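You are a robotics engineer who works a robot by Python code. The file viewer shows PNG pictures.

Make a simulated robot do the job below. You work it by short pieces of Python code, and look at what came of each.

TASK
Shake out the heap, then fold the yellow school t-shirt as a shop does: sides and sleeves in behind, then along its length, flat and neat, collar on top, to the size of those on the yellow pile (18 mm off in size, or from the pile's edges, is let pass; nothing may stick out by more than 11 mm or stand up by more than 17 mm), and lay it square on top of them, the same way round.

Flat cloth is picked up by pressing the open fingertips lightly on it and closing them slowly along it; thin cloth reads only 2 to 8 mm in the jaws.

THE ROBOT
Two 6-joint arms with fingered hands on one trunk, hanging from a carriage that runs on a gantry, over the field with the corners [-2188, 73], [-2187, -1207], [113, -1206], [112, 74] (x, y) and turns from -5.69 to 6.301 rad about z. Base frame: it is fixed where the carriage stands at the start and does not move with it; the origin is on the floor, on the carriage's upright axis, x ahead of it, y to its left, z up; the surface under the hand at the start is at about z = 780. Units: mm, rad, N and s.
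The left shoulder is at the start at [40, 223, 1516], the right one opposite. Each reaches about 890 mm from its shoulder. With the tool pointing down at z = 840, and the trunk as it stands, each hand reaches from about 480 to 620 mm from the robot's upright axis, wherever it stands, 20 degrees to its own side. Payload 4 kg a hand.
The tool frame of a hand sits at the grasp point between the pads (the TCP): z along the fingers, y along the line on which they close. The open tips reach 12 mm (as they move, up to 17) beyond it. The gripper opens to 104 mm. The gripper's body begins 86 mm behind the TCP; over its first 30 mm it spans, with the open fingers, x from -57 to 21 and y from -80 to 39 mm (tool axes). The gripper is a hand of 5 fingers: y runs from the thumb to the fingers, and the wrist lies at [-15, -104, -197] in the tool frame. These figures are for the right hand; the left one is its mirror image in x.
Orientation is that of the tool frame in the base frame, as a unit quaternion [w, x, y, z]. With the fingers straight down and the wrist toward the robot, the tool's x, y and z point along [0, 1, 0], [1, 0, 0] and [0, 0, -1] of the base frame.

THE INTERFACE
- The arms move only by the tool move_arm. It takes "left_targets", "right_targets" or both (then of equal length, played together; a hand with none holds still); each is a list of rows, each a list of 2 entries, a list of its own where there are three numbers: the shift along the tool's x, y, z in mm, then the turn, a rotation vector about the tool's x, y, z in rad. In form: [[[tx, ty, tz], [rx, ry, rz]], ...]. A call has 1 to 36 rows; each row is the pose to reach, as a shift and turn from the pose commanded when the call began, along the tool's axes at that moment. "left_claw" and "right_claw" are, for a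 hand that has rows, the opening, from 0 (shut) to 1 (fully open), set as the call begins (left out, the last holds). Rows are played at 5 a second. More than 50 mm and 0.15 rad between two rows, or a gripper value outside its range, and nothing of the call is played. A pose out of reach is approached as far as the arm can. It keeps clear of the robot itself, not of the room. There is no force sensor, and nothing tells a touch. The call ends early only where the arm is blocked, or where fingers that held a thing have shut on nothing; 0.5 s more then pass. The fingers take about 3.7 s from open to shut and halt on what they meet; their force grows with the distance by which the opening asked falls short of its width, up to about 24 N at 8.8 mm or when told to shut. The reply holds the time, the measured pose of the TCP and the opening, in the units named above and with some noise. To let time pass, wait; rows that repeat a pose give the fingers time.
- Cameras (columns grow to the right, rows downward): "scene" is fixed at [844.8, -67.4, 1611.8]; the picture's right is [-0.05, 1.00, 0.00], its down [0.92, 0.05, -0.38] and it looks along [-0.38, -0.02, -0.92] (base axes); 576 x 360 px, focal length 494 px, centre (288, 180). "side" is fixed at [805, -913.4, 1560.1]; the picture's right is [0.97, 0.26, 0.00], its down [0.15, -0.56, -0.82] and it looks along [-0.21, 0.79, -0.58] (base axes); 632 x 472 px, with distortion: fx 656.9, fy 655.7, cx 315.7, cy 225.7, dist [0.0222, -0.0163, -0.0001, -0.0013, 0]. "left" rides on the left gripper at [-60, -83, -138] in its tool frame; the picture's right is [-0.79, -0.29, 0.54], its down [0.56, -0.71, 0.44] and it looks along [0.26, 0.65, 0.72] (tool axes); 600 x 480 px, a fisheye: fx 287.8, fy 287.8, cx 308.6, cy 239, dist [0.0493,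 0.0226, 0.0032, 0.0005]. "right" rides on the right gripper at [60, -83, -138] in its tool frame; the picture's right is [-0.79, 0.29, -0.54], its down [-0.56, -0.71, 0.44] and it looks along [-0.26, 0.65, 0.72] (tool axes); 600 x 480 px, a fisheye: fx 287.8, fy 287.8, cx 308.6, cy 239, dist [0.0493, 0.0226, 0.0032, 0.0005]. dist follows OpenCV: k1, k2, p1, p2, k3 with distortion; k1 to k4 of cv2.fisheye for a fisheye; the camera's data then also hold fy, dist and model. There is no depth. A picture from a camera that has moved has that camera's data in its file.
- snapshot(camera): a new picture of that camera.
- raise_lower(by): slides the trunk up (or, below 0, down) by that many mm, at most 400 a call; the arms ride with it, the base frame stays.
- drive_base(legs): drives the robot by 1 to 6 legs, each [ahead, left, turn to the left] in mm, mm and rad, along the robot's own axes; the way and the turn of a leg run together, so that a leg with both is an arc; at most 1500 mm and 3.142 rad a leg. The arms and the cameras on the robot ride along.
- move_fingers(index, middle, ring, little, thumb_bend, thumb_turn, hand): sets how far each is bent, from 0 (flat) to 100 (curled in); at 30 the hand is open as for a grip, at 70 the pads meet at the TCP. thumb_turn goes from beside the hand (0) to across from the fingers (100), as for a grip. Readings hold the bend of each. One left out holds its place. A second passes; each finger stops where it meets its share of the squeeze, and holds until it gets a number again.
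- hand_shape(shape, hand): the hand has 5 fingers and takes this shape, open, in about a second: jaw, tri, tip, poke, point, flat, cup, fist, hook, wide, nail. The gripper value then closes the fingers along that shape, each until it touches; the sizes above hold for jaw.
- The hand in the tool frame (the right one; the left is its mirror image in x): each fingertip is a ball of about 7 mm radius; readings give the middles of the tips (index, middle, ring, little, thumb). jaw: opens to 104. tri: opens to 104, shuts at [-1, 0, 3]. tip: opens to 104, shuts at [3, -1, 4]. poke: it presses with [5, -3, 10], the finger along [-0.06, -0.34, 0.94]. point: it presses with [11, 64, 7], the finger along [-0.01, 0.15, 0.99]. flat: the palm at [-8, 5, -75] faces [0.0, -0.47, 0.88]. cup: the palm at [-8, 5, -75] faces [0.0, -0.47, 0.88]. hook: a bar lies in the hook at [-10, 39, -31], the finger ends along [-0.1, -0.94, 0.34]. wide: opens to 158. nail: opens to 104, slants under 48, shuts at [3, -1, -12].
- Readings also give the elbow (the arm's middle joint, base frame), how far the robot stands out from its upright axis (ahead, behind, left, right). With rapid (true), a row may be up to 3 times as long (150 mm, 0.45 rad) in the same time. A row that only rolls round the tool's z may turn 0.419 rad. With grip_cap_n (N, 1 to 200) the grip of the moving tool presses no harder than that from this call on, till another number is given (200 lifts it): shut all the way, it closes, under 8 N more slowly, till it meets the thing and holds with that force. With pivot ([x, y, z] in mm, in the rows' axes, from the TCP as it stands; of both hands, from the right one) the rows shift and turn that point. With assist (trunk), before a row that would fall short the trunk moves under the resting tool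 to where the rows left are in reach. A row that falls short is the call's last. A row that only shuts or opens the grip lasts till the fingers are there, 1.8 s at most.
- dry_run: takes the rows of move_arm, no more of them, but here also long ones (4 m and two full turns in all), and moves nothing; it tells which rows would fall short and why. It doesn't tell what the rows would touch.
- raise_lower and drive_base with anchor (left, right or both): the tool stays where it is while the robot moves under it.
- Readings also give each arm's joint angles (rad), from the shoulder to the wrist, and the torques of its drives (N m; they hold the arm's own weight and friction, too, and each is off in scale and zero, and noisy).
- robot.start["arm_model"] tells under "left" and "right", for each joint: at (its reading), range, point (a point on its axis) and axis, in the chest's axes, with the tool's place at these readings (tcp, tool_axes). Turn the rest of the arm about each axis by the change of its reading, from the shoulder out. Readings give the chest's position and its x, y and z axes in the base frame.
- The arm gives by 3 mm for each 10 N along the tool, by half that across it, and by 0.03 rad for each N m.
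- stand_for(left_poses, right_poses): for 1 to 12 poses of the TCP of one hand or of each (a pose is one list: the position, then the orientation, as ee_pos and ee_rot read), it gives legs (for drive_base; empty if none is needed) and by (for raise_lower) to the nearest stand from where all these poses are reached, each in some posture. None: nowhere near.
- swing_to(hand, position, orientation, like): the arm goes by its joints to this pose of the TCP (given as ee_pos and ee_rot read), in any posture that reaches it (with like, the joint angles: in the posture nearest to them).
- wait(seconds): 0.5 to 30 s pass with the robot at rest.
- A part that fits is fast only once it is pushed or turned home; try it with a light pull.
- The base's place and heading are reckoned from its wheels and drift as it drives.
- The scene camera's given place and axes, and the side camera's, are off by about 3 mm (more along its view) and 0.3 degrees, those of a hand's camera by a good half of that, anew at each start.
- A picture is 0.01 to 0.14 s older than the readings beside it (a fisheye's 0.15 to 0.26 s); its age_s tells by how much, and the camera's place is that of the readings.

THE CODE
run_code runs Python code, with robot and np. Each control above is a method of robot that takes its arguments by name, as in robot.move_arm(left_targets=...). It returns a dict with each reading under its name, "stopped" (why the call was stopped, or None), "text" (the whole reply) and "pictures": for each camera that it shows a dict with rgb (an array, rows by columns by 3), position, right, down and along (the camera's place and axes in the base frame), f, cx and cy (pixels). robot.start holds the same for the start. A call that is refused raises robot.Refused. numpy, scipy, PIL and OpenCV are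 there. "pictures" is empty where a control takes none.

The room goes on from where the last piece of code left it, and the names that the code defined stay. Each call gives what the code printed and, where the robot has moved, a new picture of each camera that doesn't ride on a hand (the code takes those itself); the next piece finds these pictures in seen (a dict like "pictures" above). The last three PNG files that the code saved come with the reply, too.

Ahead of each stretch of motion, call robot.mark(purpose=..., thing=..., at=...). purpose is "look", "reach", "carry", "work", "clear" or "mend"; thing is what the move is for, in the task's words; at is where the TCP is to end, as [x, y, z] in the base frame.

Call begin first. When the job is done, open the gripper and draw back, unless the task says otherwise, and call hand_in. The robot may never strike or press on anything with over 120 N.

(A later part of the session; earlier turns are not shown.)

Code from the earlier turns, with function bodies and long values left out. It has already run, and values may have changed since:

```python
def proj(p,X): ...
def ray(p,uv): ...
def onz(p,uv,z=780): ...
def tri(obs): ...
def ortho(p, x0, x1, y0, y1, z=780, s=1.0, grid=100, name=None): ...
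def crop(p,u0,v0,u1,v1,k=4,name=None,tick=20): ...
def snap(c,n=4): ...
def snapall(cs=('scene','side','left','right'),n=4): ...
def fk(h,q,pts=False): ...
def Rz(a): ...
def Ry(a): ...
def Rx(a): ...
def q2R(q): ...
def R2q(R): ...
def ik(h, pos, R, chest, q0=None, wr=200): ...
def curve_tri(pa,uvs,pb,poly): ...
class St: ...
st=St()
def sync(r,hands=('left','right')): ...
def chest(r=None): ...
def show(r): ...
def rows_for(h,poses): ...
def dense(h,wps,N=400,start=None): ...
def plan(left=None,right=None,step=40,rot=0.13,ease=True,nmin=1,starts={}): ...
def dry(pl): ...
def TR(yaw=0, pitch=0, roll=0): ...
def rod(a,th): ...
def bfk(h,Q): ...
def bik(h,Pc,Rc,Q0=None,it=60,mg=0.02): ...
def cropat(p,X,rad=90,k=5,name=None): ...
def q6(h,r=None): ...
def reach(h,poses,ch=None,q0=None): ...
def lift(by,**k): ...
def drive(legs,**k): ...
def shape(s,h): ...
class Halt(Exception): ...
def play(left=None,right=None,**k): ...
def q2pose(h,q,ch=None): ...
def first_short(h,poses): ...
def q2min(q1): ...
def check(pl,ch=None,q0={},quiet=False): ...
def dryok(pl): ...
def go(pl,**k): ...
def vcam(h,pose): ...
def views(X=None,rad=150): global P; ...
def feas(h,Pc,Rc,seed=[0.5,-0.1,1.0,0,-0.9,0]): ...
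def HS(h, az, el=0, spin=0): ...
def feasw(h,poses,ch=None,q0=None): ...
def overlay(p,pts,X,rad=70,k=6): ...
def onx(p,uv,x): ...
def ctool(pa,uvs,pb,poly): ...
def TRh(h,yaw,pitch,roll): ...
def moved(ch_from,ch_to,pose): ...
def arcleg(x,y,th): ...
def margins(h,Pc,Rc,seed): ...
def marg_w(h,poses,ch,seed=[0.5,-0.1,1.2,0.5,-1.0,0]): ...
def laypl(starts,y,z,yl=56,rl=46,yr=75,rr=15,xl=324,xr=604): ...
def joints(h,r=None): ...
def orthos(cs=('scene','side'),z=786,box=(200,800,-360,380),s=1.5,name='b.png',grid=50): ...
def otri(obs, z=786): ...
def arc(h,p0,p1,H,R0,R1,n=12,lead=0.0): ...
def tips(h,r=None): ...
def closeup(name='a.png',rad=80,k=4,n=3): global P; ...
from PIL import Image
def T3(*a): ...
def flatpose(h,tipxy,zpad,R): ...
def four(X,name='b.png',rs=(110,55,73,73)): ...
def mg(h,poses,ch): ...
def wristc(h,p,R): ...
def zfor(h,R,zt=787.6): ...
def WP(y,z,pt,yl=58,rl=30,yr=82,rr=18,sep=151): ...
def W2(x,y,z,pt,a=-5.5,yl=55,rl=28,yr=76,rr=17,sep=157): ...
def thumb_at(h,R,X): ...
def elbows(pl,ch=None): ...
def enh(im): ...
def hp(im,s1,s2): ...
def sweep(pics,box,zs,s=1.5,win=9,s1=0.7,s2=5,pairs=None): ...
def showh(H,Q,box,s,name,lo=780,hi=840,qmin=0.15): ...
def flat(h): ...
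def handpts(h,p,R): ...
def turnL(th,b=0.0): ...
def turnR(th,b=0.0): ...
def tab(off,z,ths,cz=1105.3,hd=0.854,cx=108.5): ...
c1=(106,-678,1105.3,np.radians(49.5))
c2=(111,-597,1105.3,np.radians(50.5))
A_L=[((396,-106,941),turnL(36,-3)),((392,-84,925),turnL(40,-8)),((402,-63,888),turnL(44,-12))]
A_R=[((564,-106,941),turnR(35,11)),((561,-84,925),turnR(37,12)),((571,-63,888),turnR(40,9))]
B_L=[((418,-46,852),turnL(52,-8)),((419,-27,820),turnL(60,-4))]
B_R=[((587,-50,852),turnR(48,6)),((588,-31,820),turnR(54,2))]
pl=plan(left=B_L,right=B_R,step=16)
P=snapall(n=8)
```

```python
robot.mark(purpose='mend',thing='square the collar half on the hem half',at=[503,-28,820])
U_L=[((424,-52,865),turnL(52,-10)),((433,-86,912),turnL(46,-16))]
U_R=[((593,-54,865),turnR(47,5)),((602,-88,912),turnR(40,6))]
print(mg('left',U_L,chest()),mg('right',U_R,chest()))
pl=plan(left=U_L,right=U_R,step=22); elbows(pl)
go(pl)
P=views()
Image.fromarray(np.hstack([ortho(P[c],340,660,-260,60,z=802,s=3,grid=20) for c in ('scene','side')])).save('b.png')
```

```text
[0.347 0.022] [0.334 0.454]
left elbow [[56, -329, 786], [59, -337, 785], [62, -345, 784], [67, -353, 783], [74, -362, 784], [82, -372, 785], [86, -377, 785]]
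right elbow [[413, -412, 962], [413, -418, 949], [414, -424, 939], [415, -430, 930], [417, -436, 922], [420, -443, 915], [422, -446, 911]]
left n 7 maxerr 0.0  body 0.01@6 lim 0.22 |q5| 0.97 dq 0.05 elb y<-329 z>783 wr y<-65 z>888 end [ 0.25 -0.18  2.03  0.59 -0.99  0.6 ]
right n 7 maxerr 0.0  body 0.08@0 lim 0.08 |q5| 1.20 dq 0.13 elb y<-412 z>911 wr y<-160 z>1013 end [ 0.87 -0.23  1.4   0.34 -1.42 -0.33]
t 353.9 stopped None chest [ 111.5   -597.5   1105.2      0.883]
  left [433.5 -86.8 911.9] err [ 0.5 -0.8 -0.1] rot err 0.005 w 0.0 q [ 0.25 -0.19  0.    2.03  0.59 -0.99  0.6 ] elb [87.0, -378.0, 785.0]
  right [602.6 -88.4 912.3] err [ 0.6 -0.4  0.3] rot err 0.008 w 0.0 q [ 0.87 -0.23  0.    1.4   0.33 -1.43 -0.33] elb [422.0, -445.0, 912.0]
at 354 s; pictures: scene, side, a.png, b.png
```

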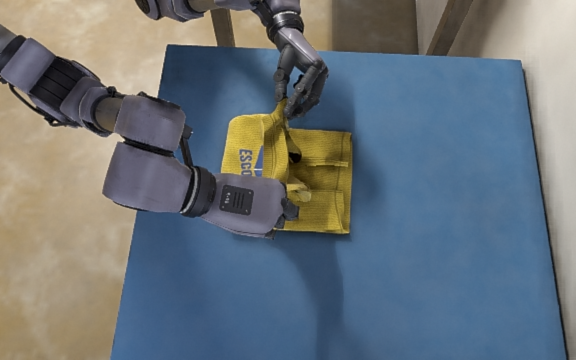

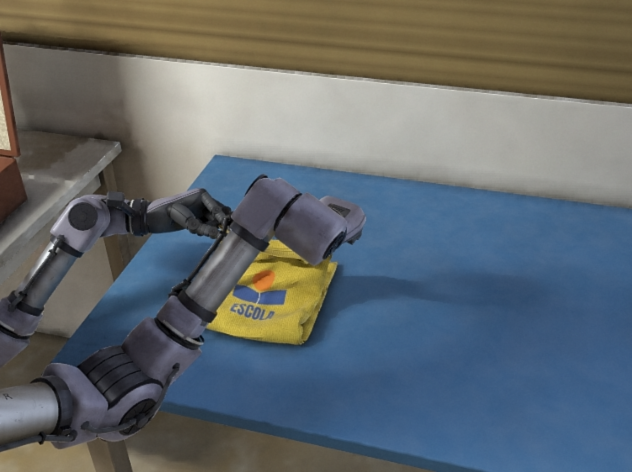

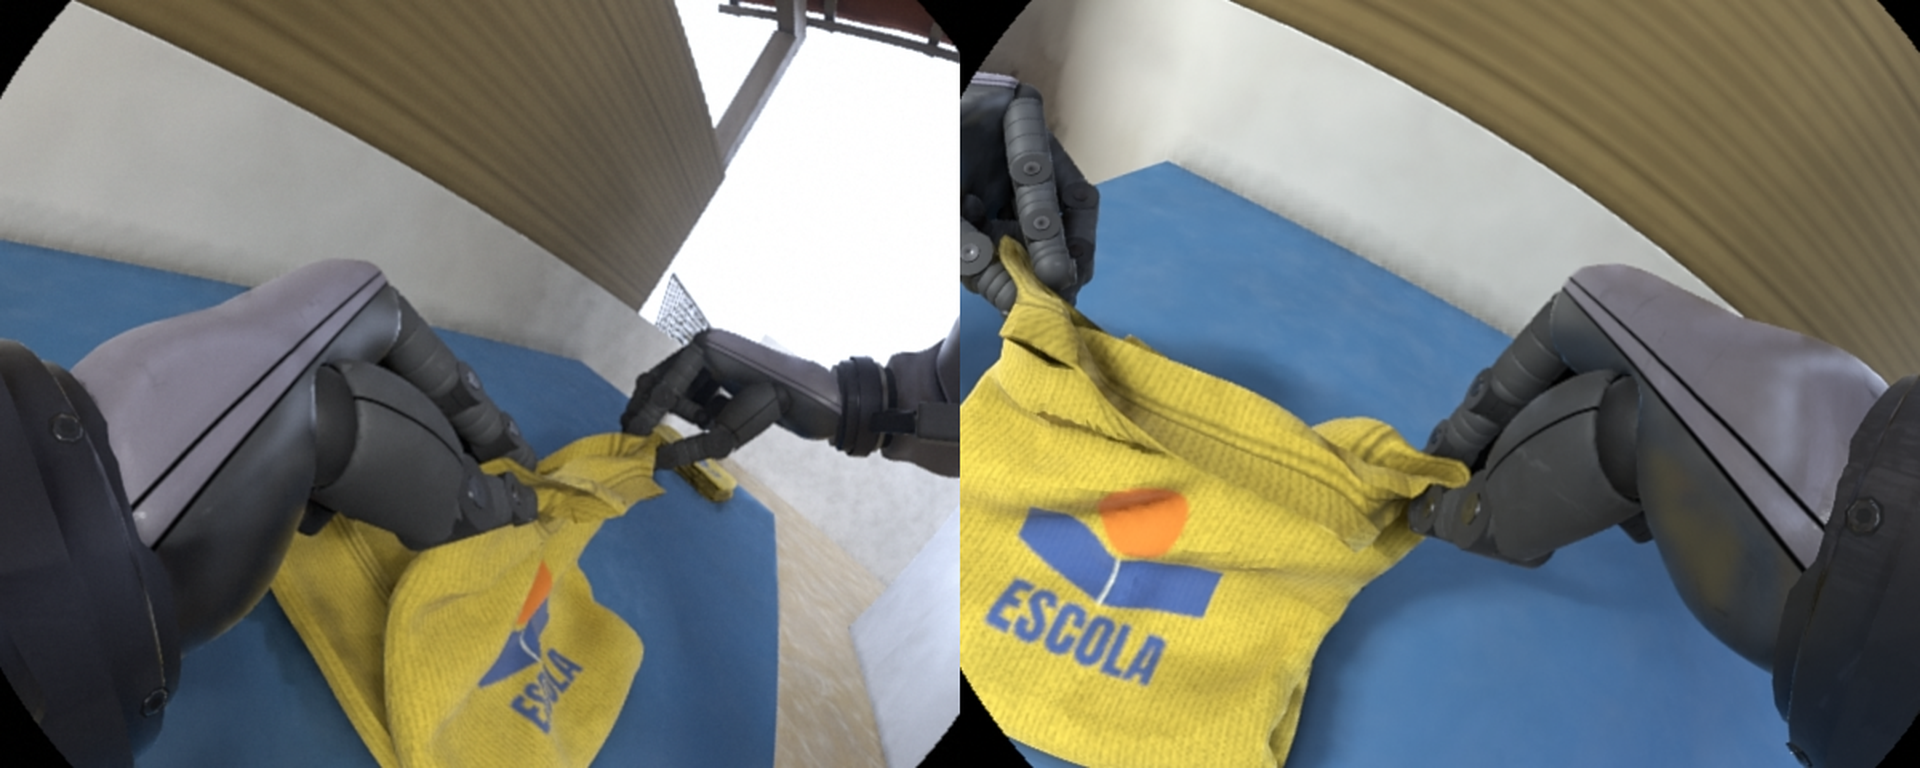

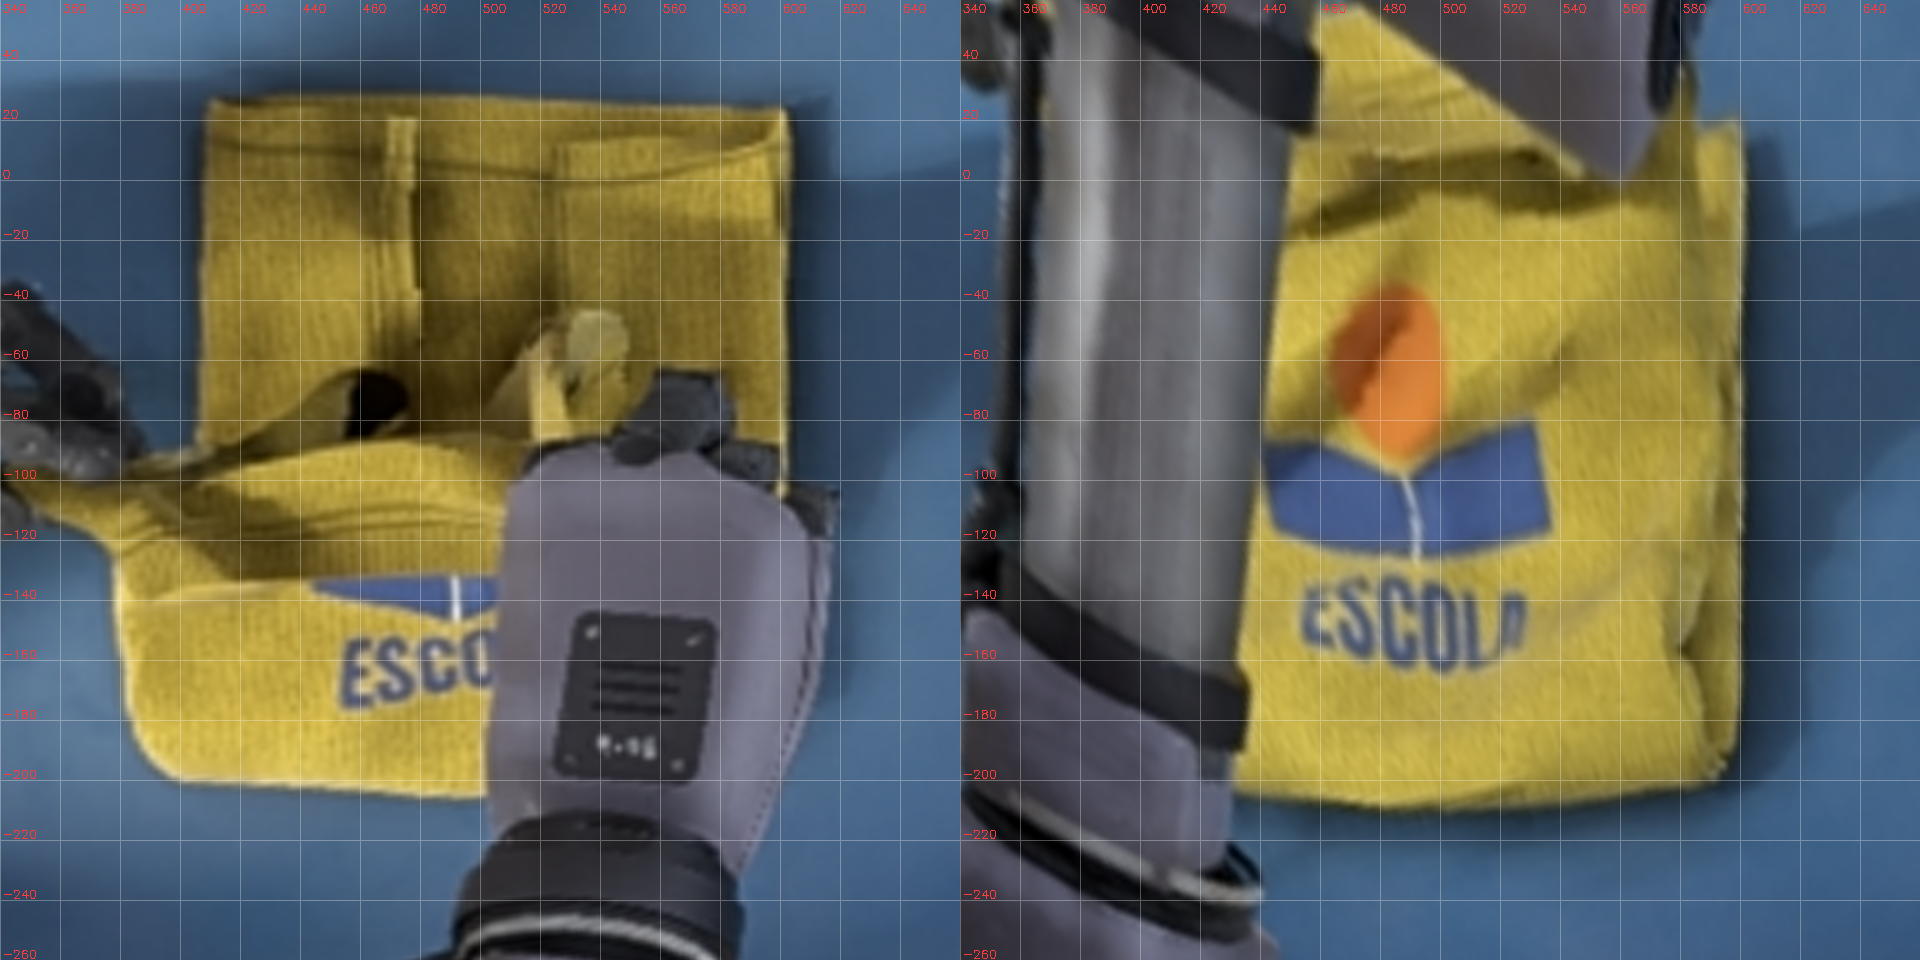

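```python
views()
orthos(('scene','side'),z=790,box=(340,660,-280,120),s=2.6,name='b.png',grid=50)
Image.fromarray(P['scene']['rgb']).resize((1440,900),Image.LANCZOS).save('c.png')
print(st.r['left_ee_pos'],st.r['right_ee_pos'],chest())
```

```text
[433.5, -86.8, 911.9] [602.6, -88.4, 912.3] (111.5, -597.5, 1105.2, 0.8825621071985436)
at 354 s; pictures: a.png, b.png, c.png
```

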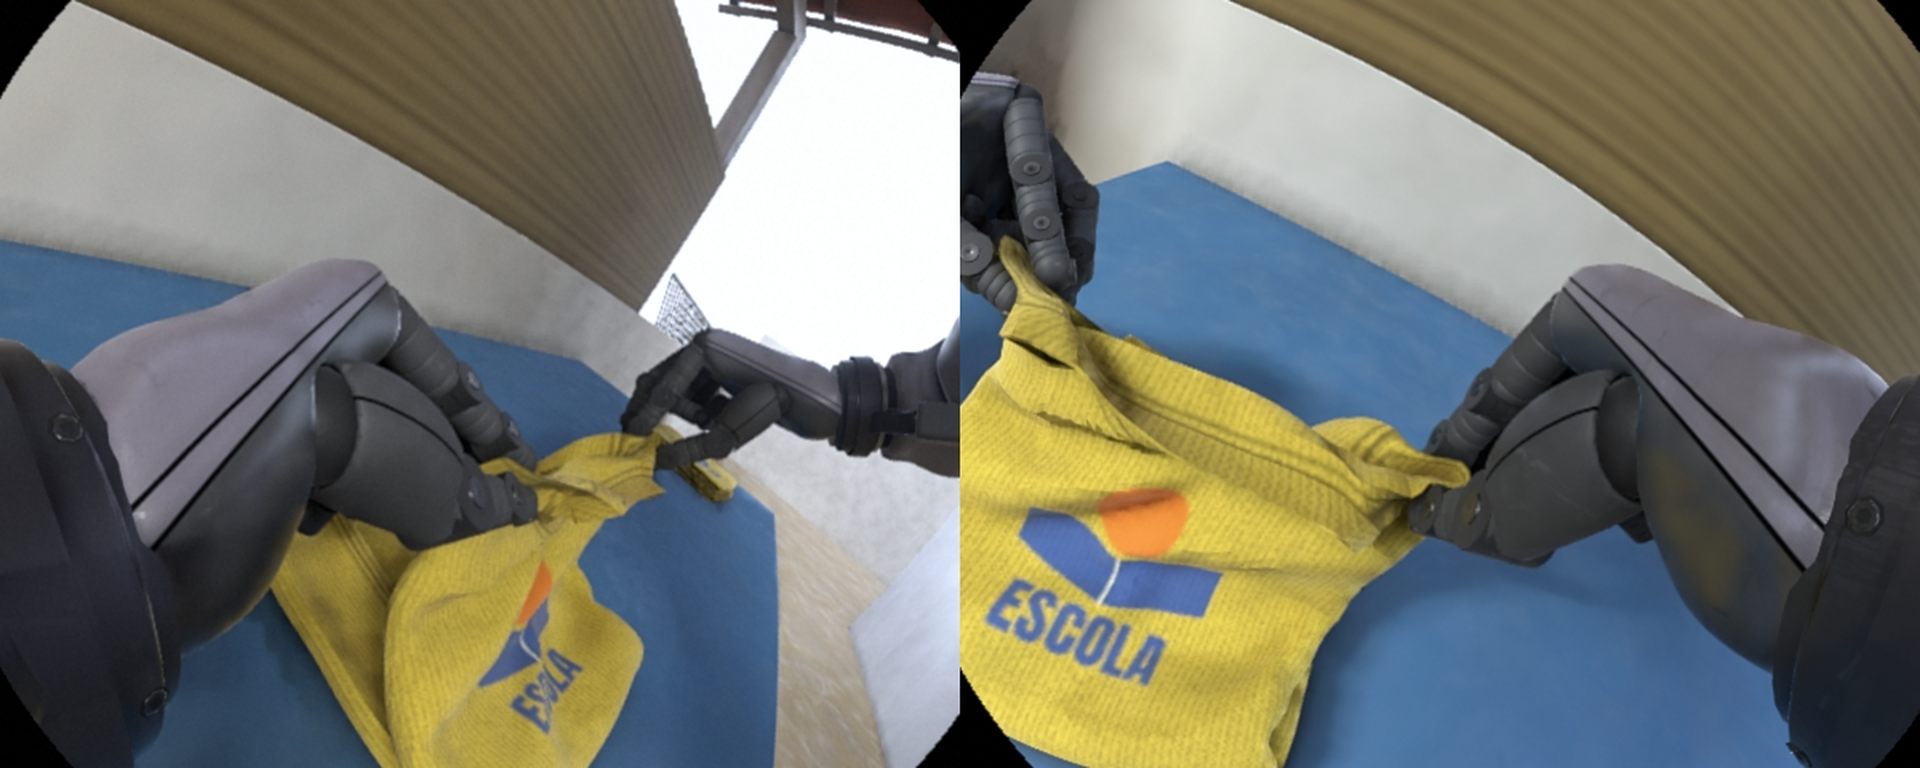

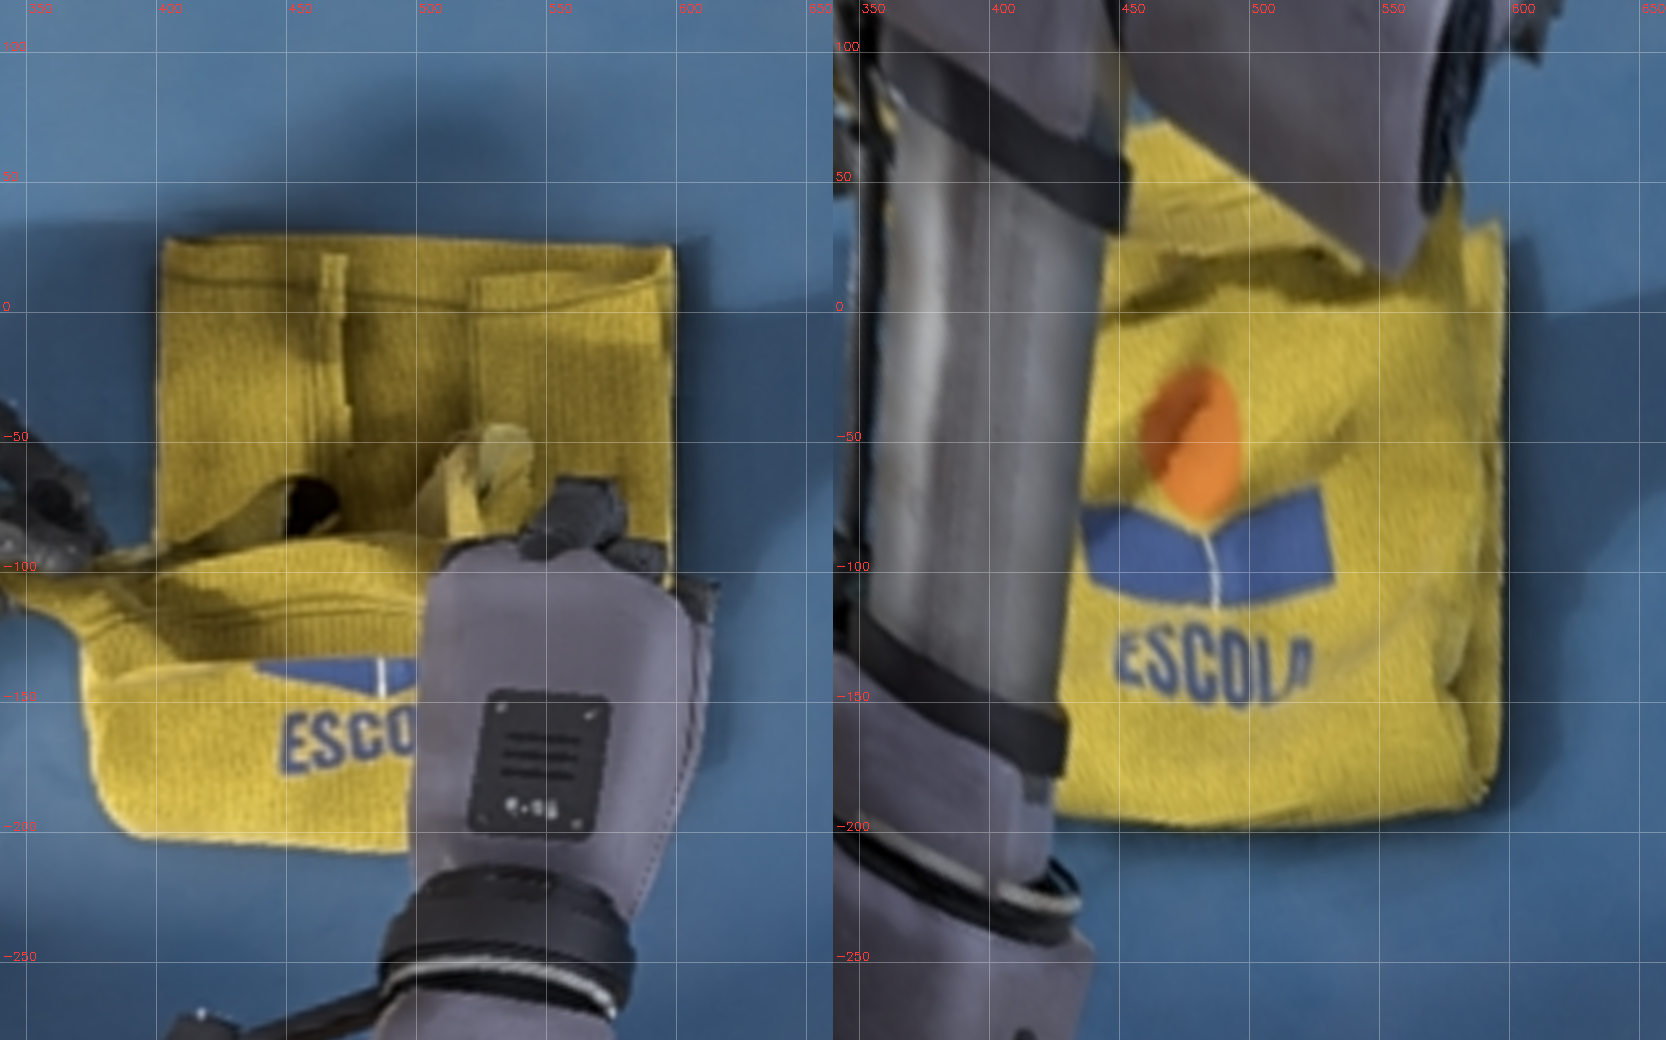

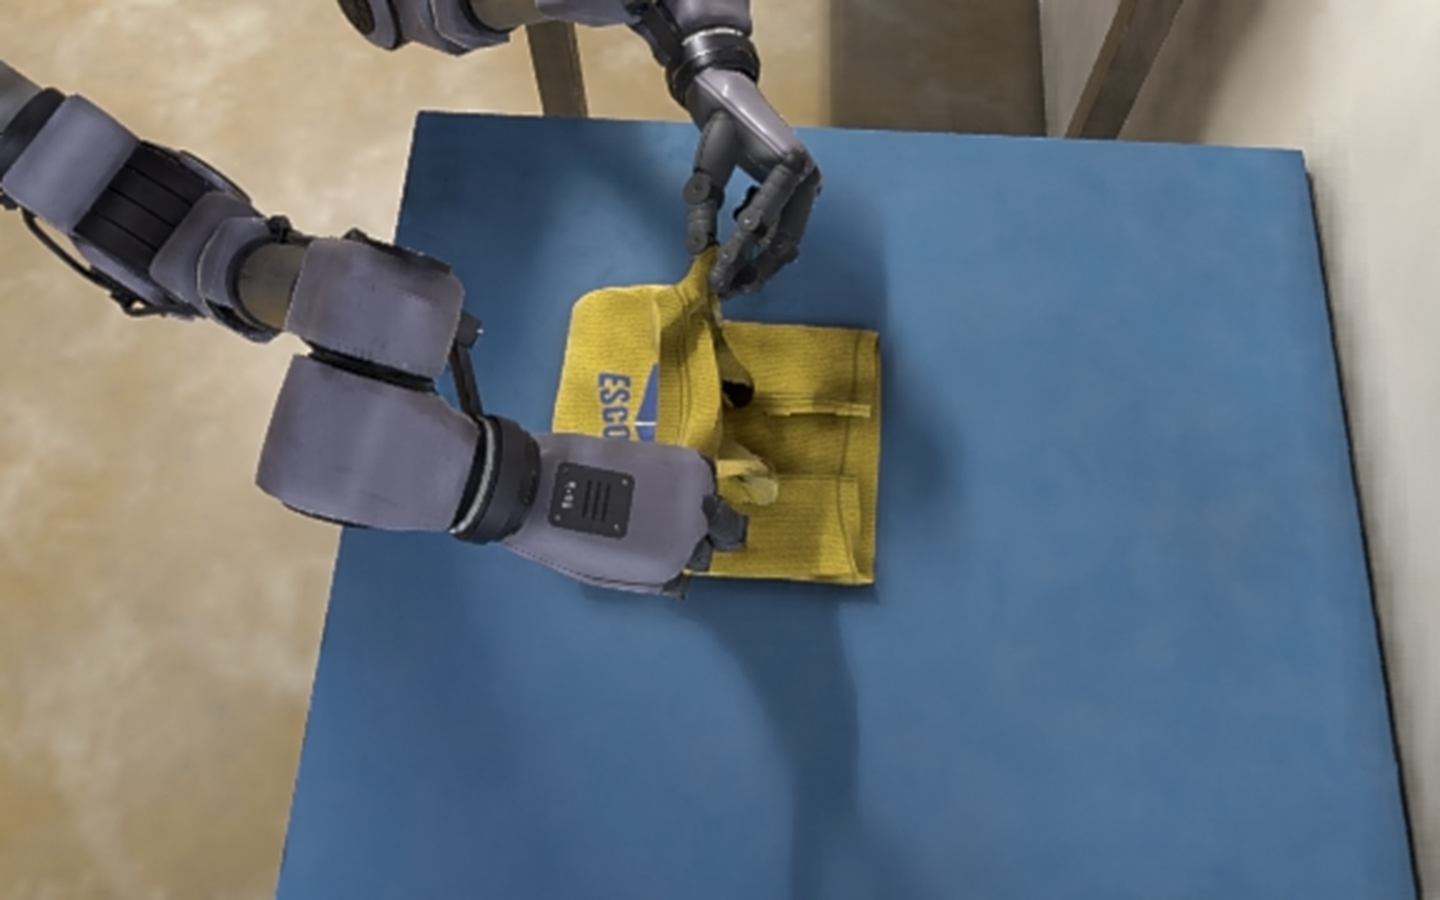

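```python
robot.mark(purpose='work',thing='yellow school t-shirt',at=[503,-27,820])
L=[(np.array([428,-66,885.]),turnL(49,-12)),(np.array([423,-48,852.]),turnL(52,-8)),(np.array([419,-27,820.]),turnL(60,-4))]
Rr=[(np.array([597,-68,885.]),turnR(44,6)),(np.array([592,-50,852.]),turnR(48,6)),(np.array([588,-28,820.]),turnR(54,2))]
pl=plan(left=L,right=Rr,step=16,rot=0.08)
r=go(pl)
views()
orthos(('scene','side'),z=795,box=(340,660,-280,120),s=2.6,name='b.png',grid=50)
print(st.r['left_ee_pos'],st.r['right_ee_pos'],chest())
```

```text
left n 8 maxerr 0.0  body 0.02@0 lim 0.23 |q5| 0.97 dq 0.04 elb y<-325 z>783 wr y<-60 z>884 end [ 0.31 -0.02  1.78  0.62 -1.    0.72]
right n 8 maxerr 0.0  body 0.07@7 lim 0.08 |q5| 1.15 dq 0.13 elb y<-407 z>914 wr y<-149 z>1008 end [ 1.07 -0.33  0.74  0.11 -1.15 -0.34]
t 356.0 stopped None chest [ 111.6   -597.4   1105.2      0.883]
  left [420.1 -26.9 820.7] err [1.1 0.1 0.7] rot err 0.002 w 0.0 q [ 0.32 -0.02  0.    1.78  0.61 -1.    0.72] elb [57.0, -325.0, 788.0]
  right [588.7 -27.5 820.7] err [0.7 0.5 0.7] rot err 0.006 w 0.0 q [ 1.07 -0.32  0.    0.73  0.12 -1.15 -0.35] elb [416.0, -406.0, 976.0]
[420.1, -26.9, 820.7] [588.7, -27.5, 820.7] (111.6, -597.4, 1105.2, 0.8825621071985436)
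at 356 s; pictures: scene, side, a.png, b.png
```

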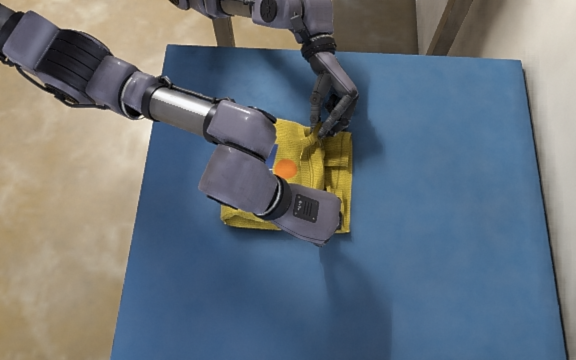

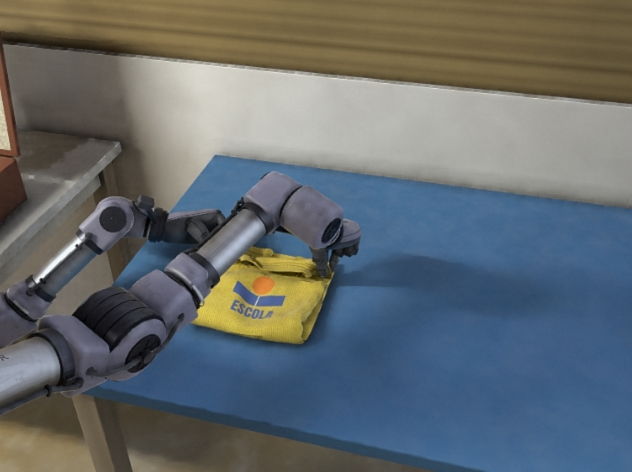

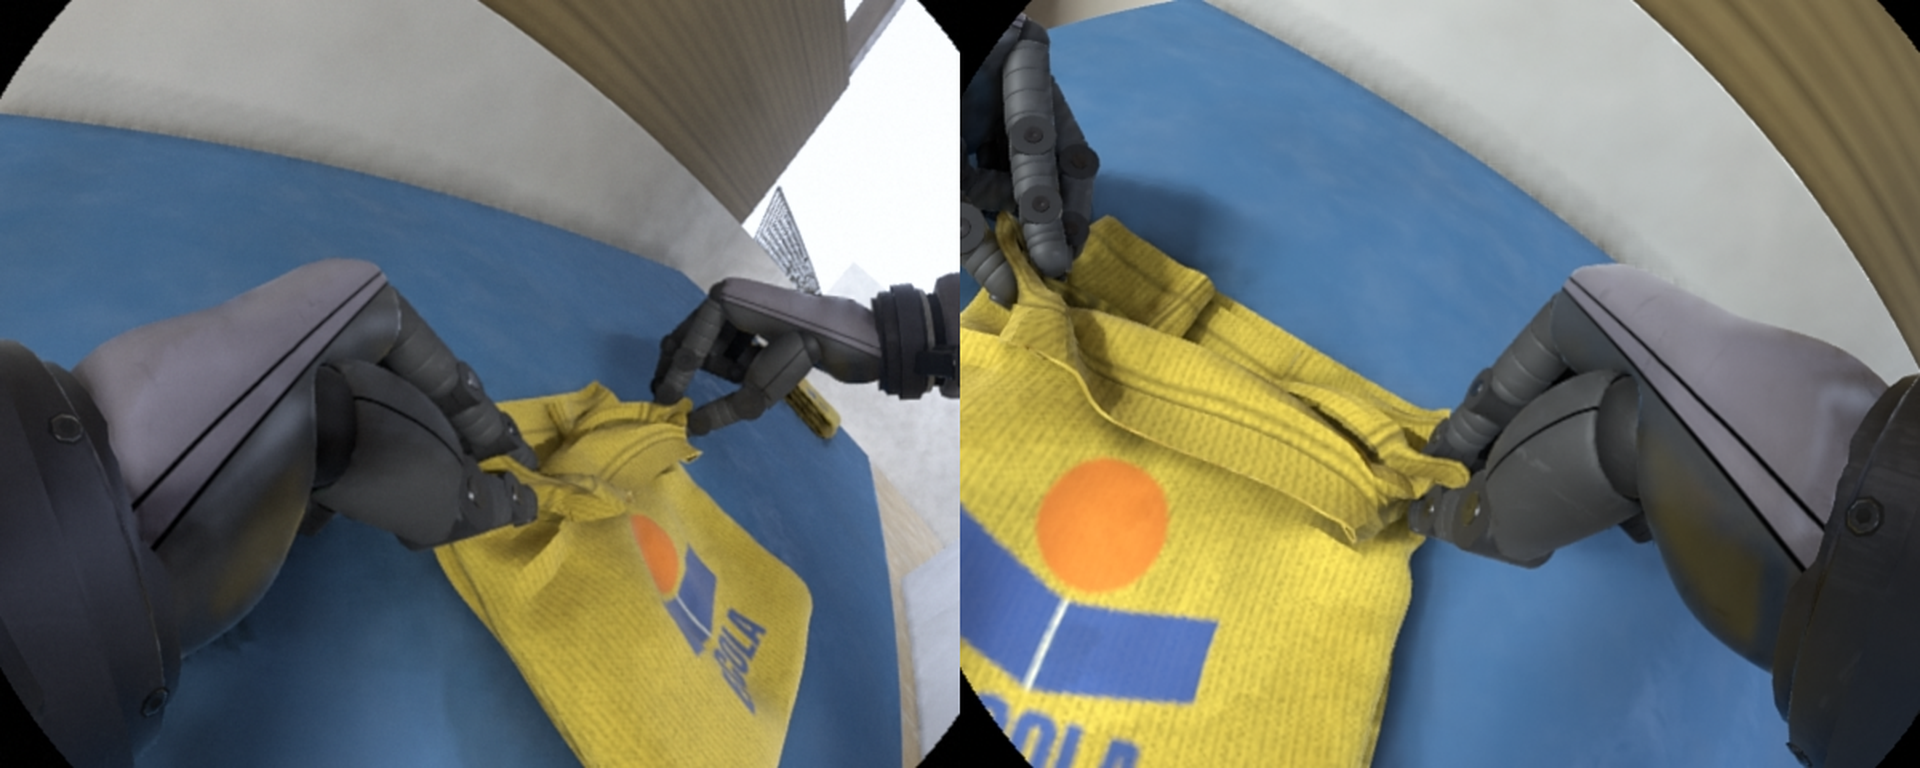

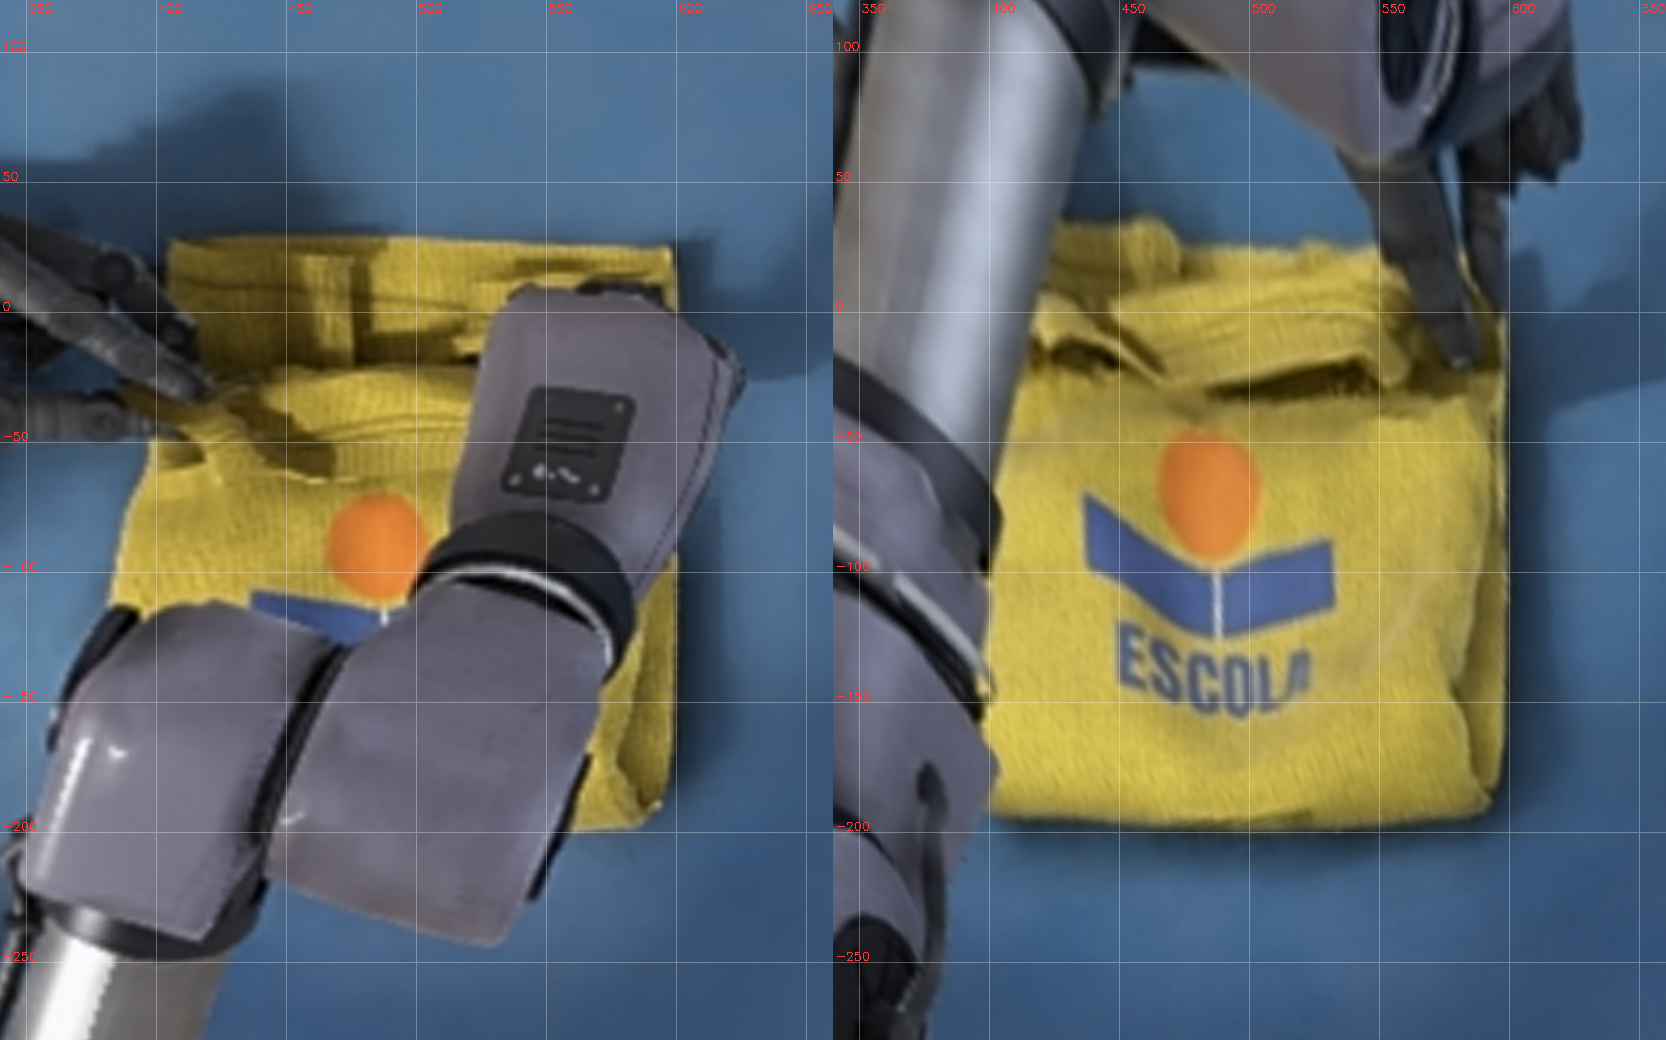

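```python
P43=P
A=[ortho(P[c],360,640,-240,80,z=805,s=2.4,grid=20) for c in ('left','right')]
Image.fromarray(np.hstack(A)).save('b.png')
Image.fromarray(P['left']['rgb']).resize((1500,1200),Image.LANCZOS).save('a.png')
Image.fromarray(np.asarray(cropat(P['side'],np.array([500,-90,800.]),95,8))).save('c.png')
```

```text
at 356 s; pictures: b.png, a.png, c.png
```

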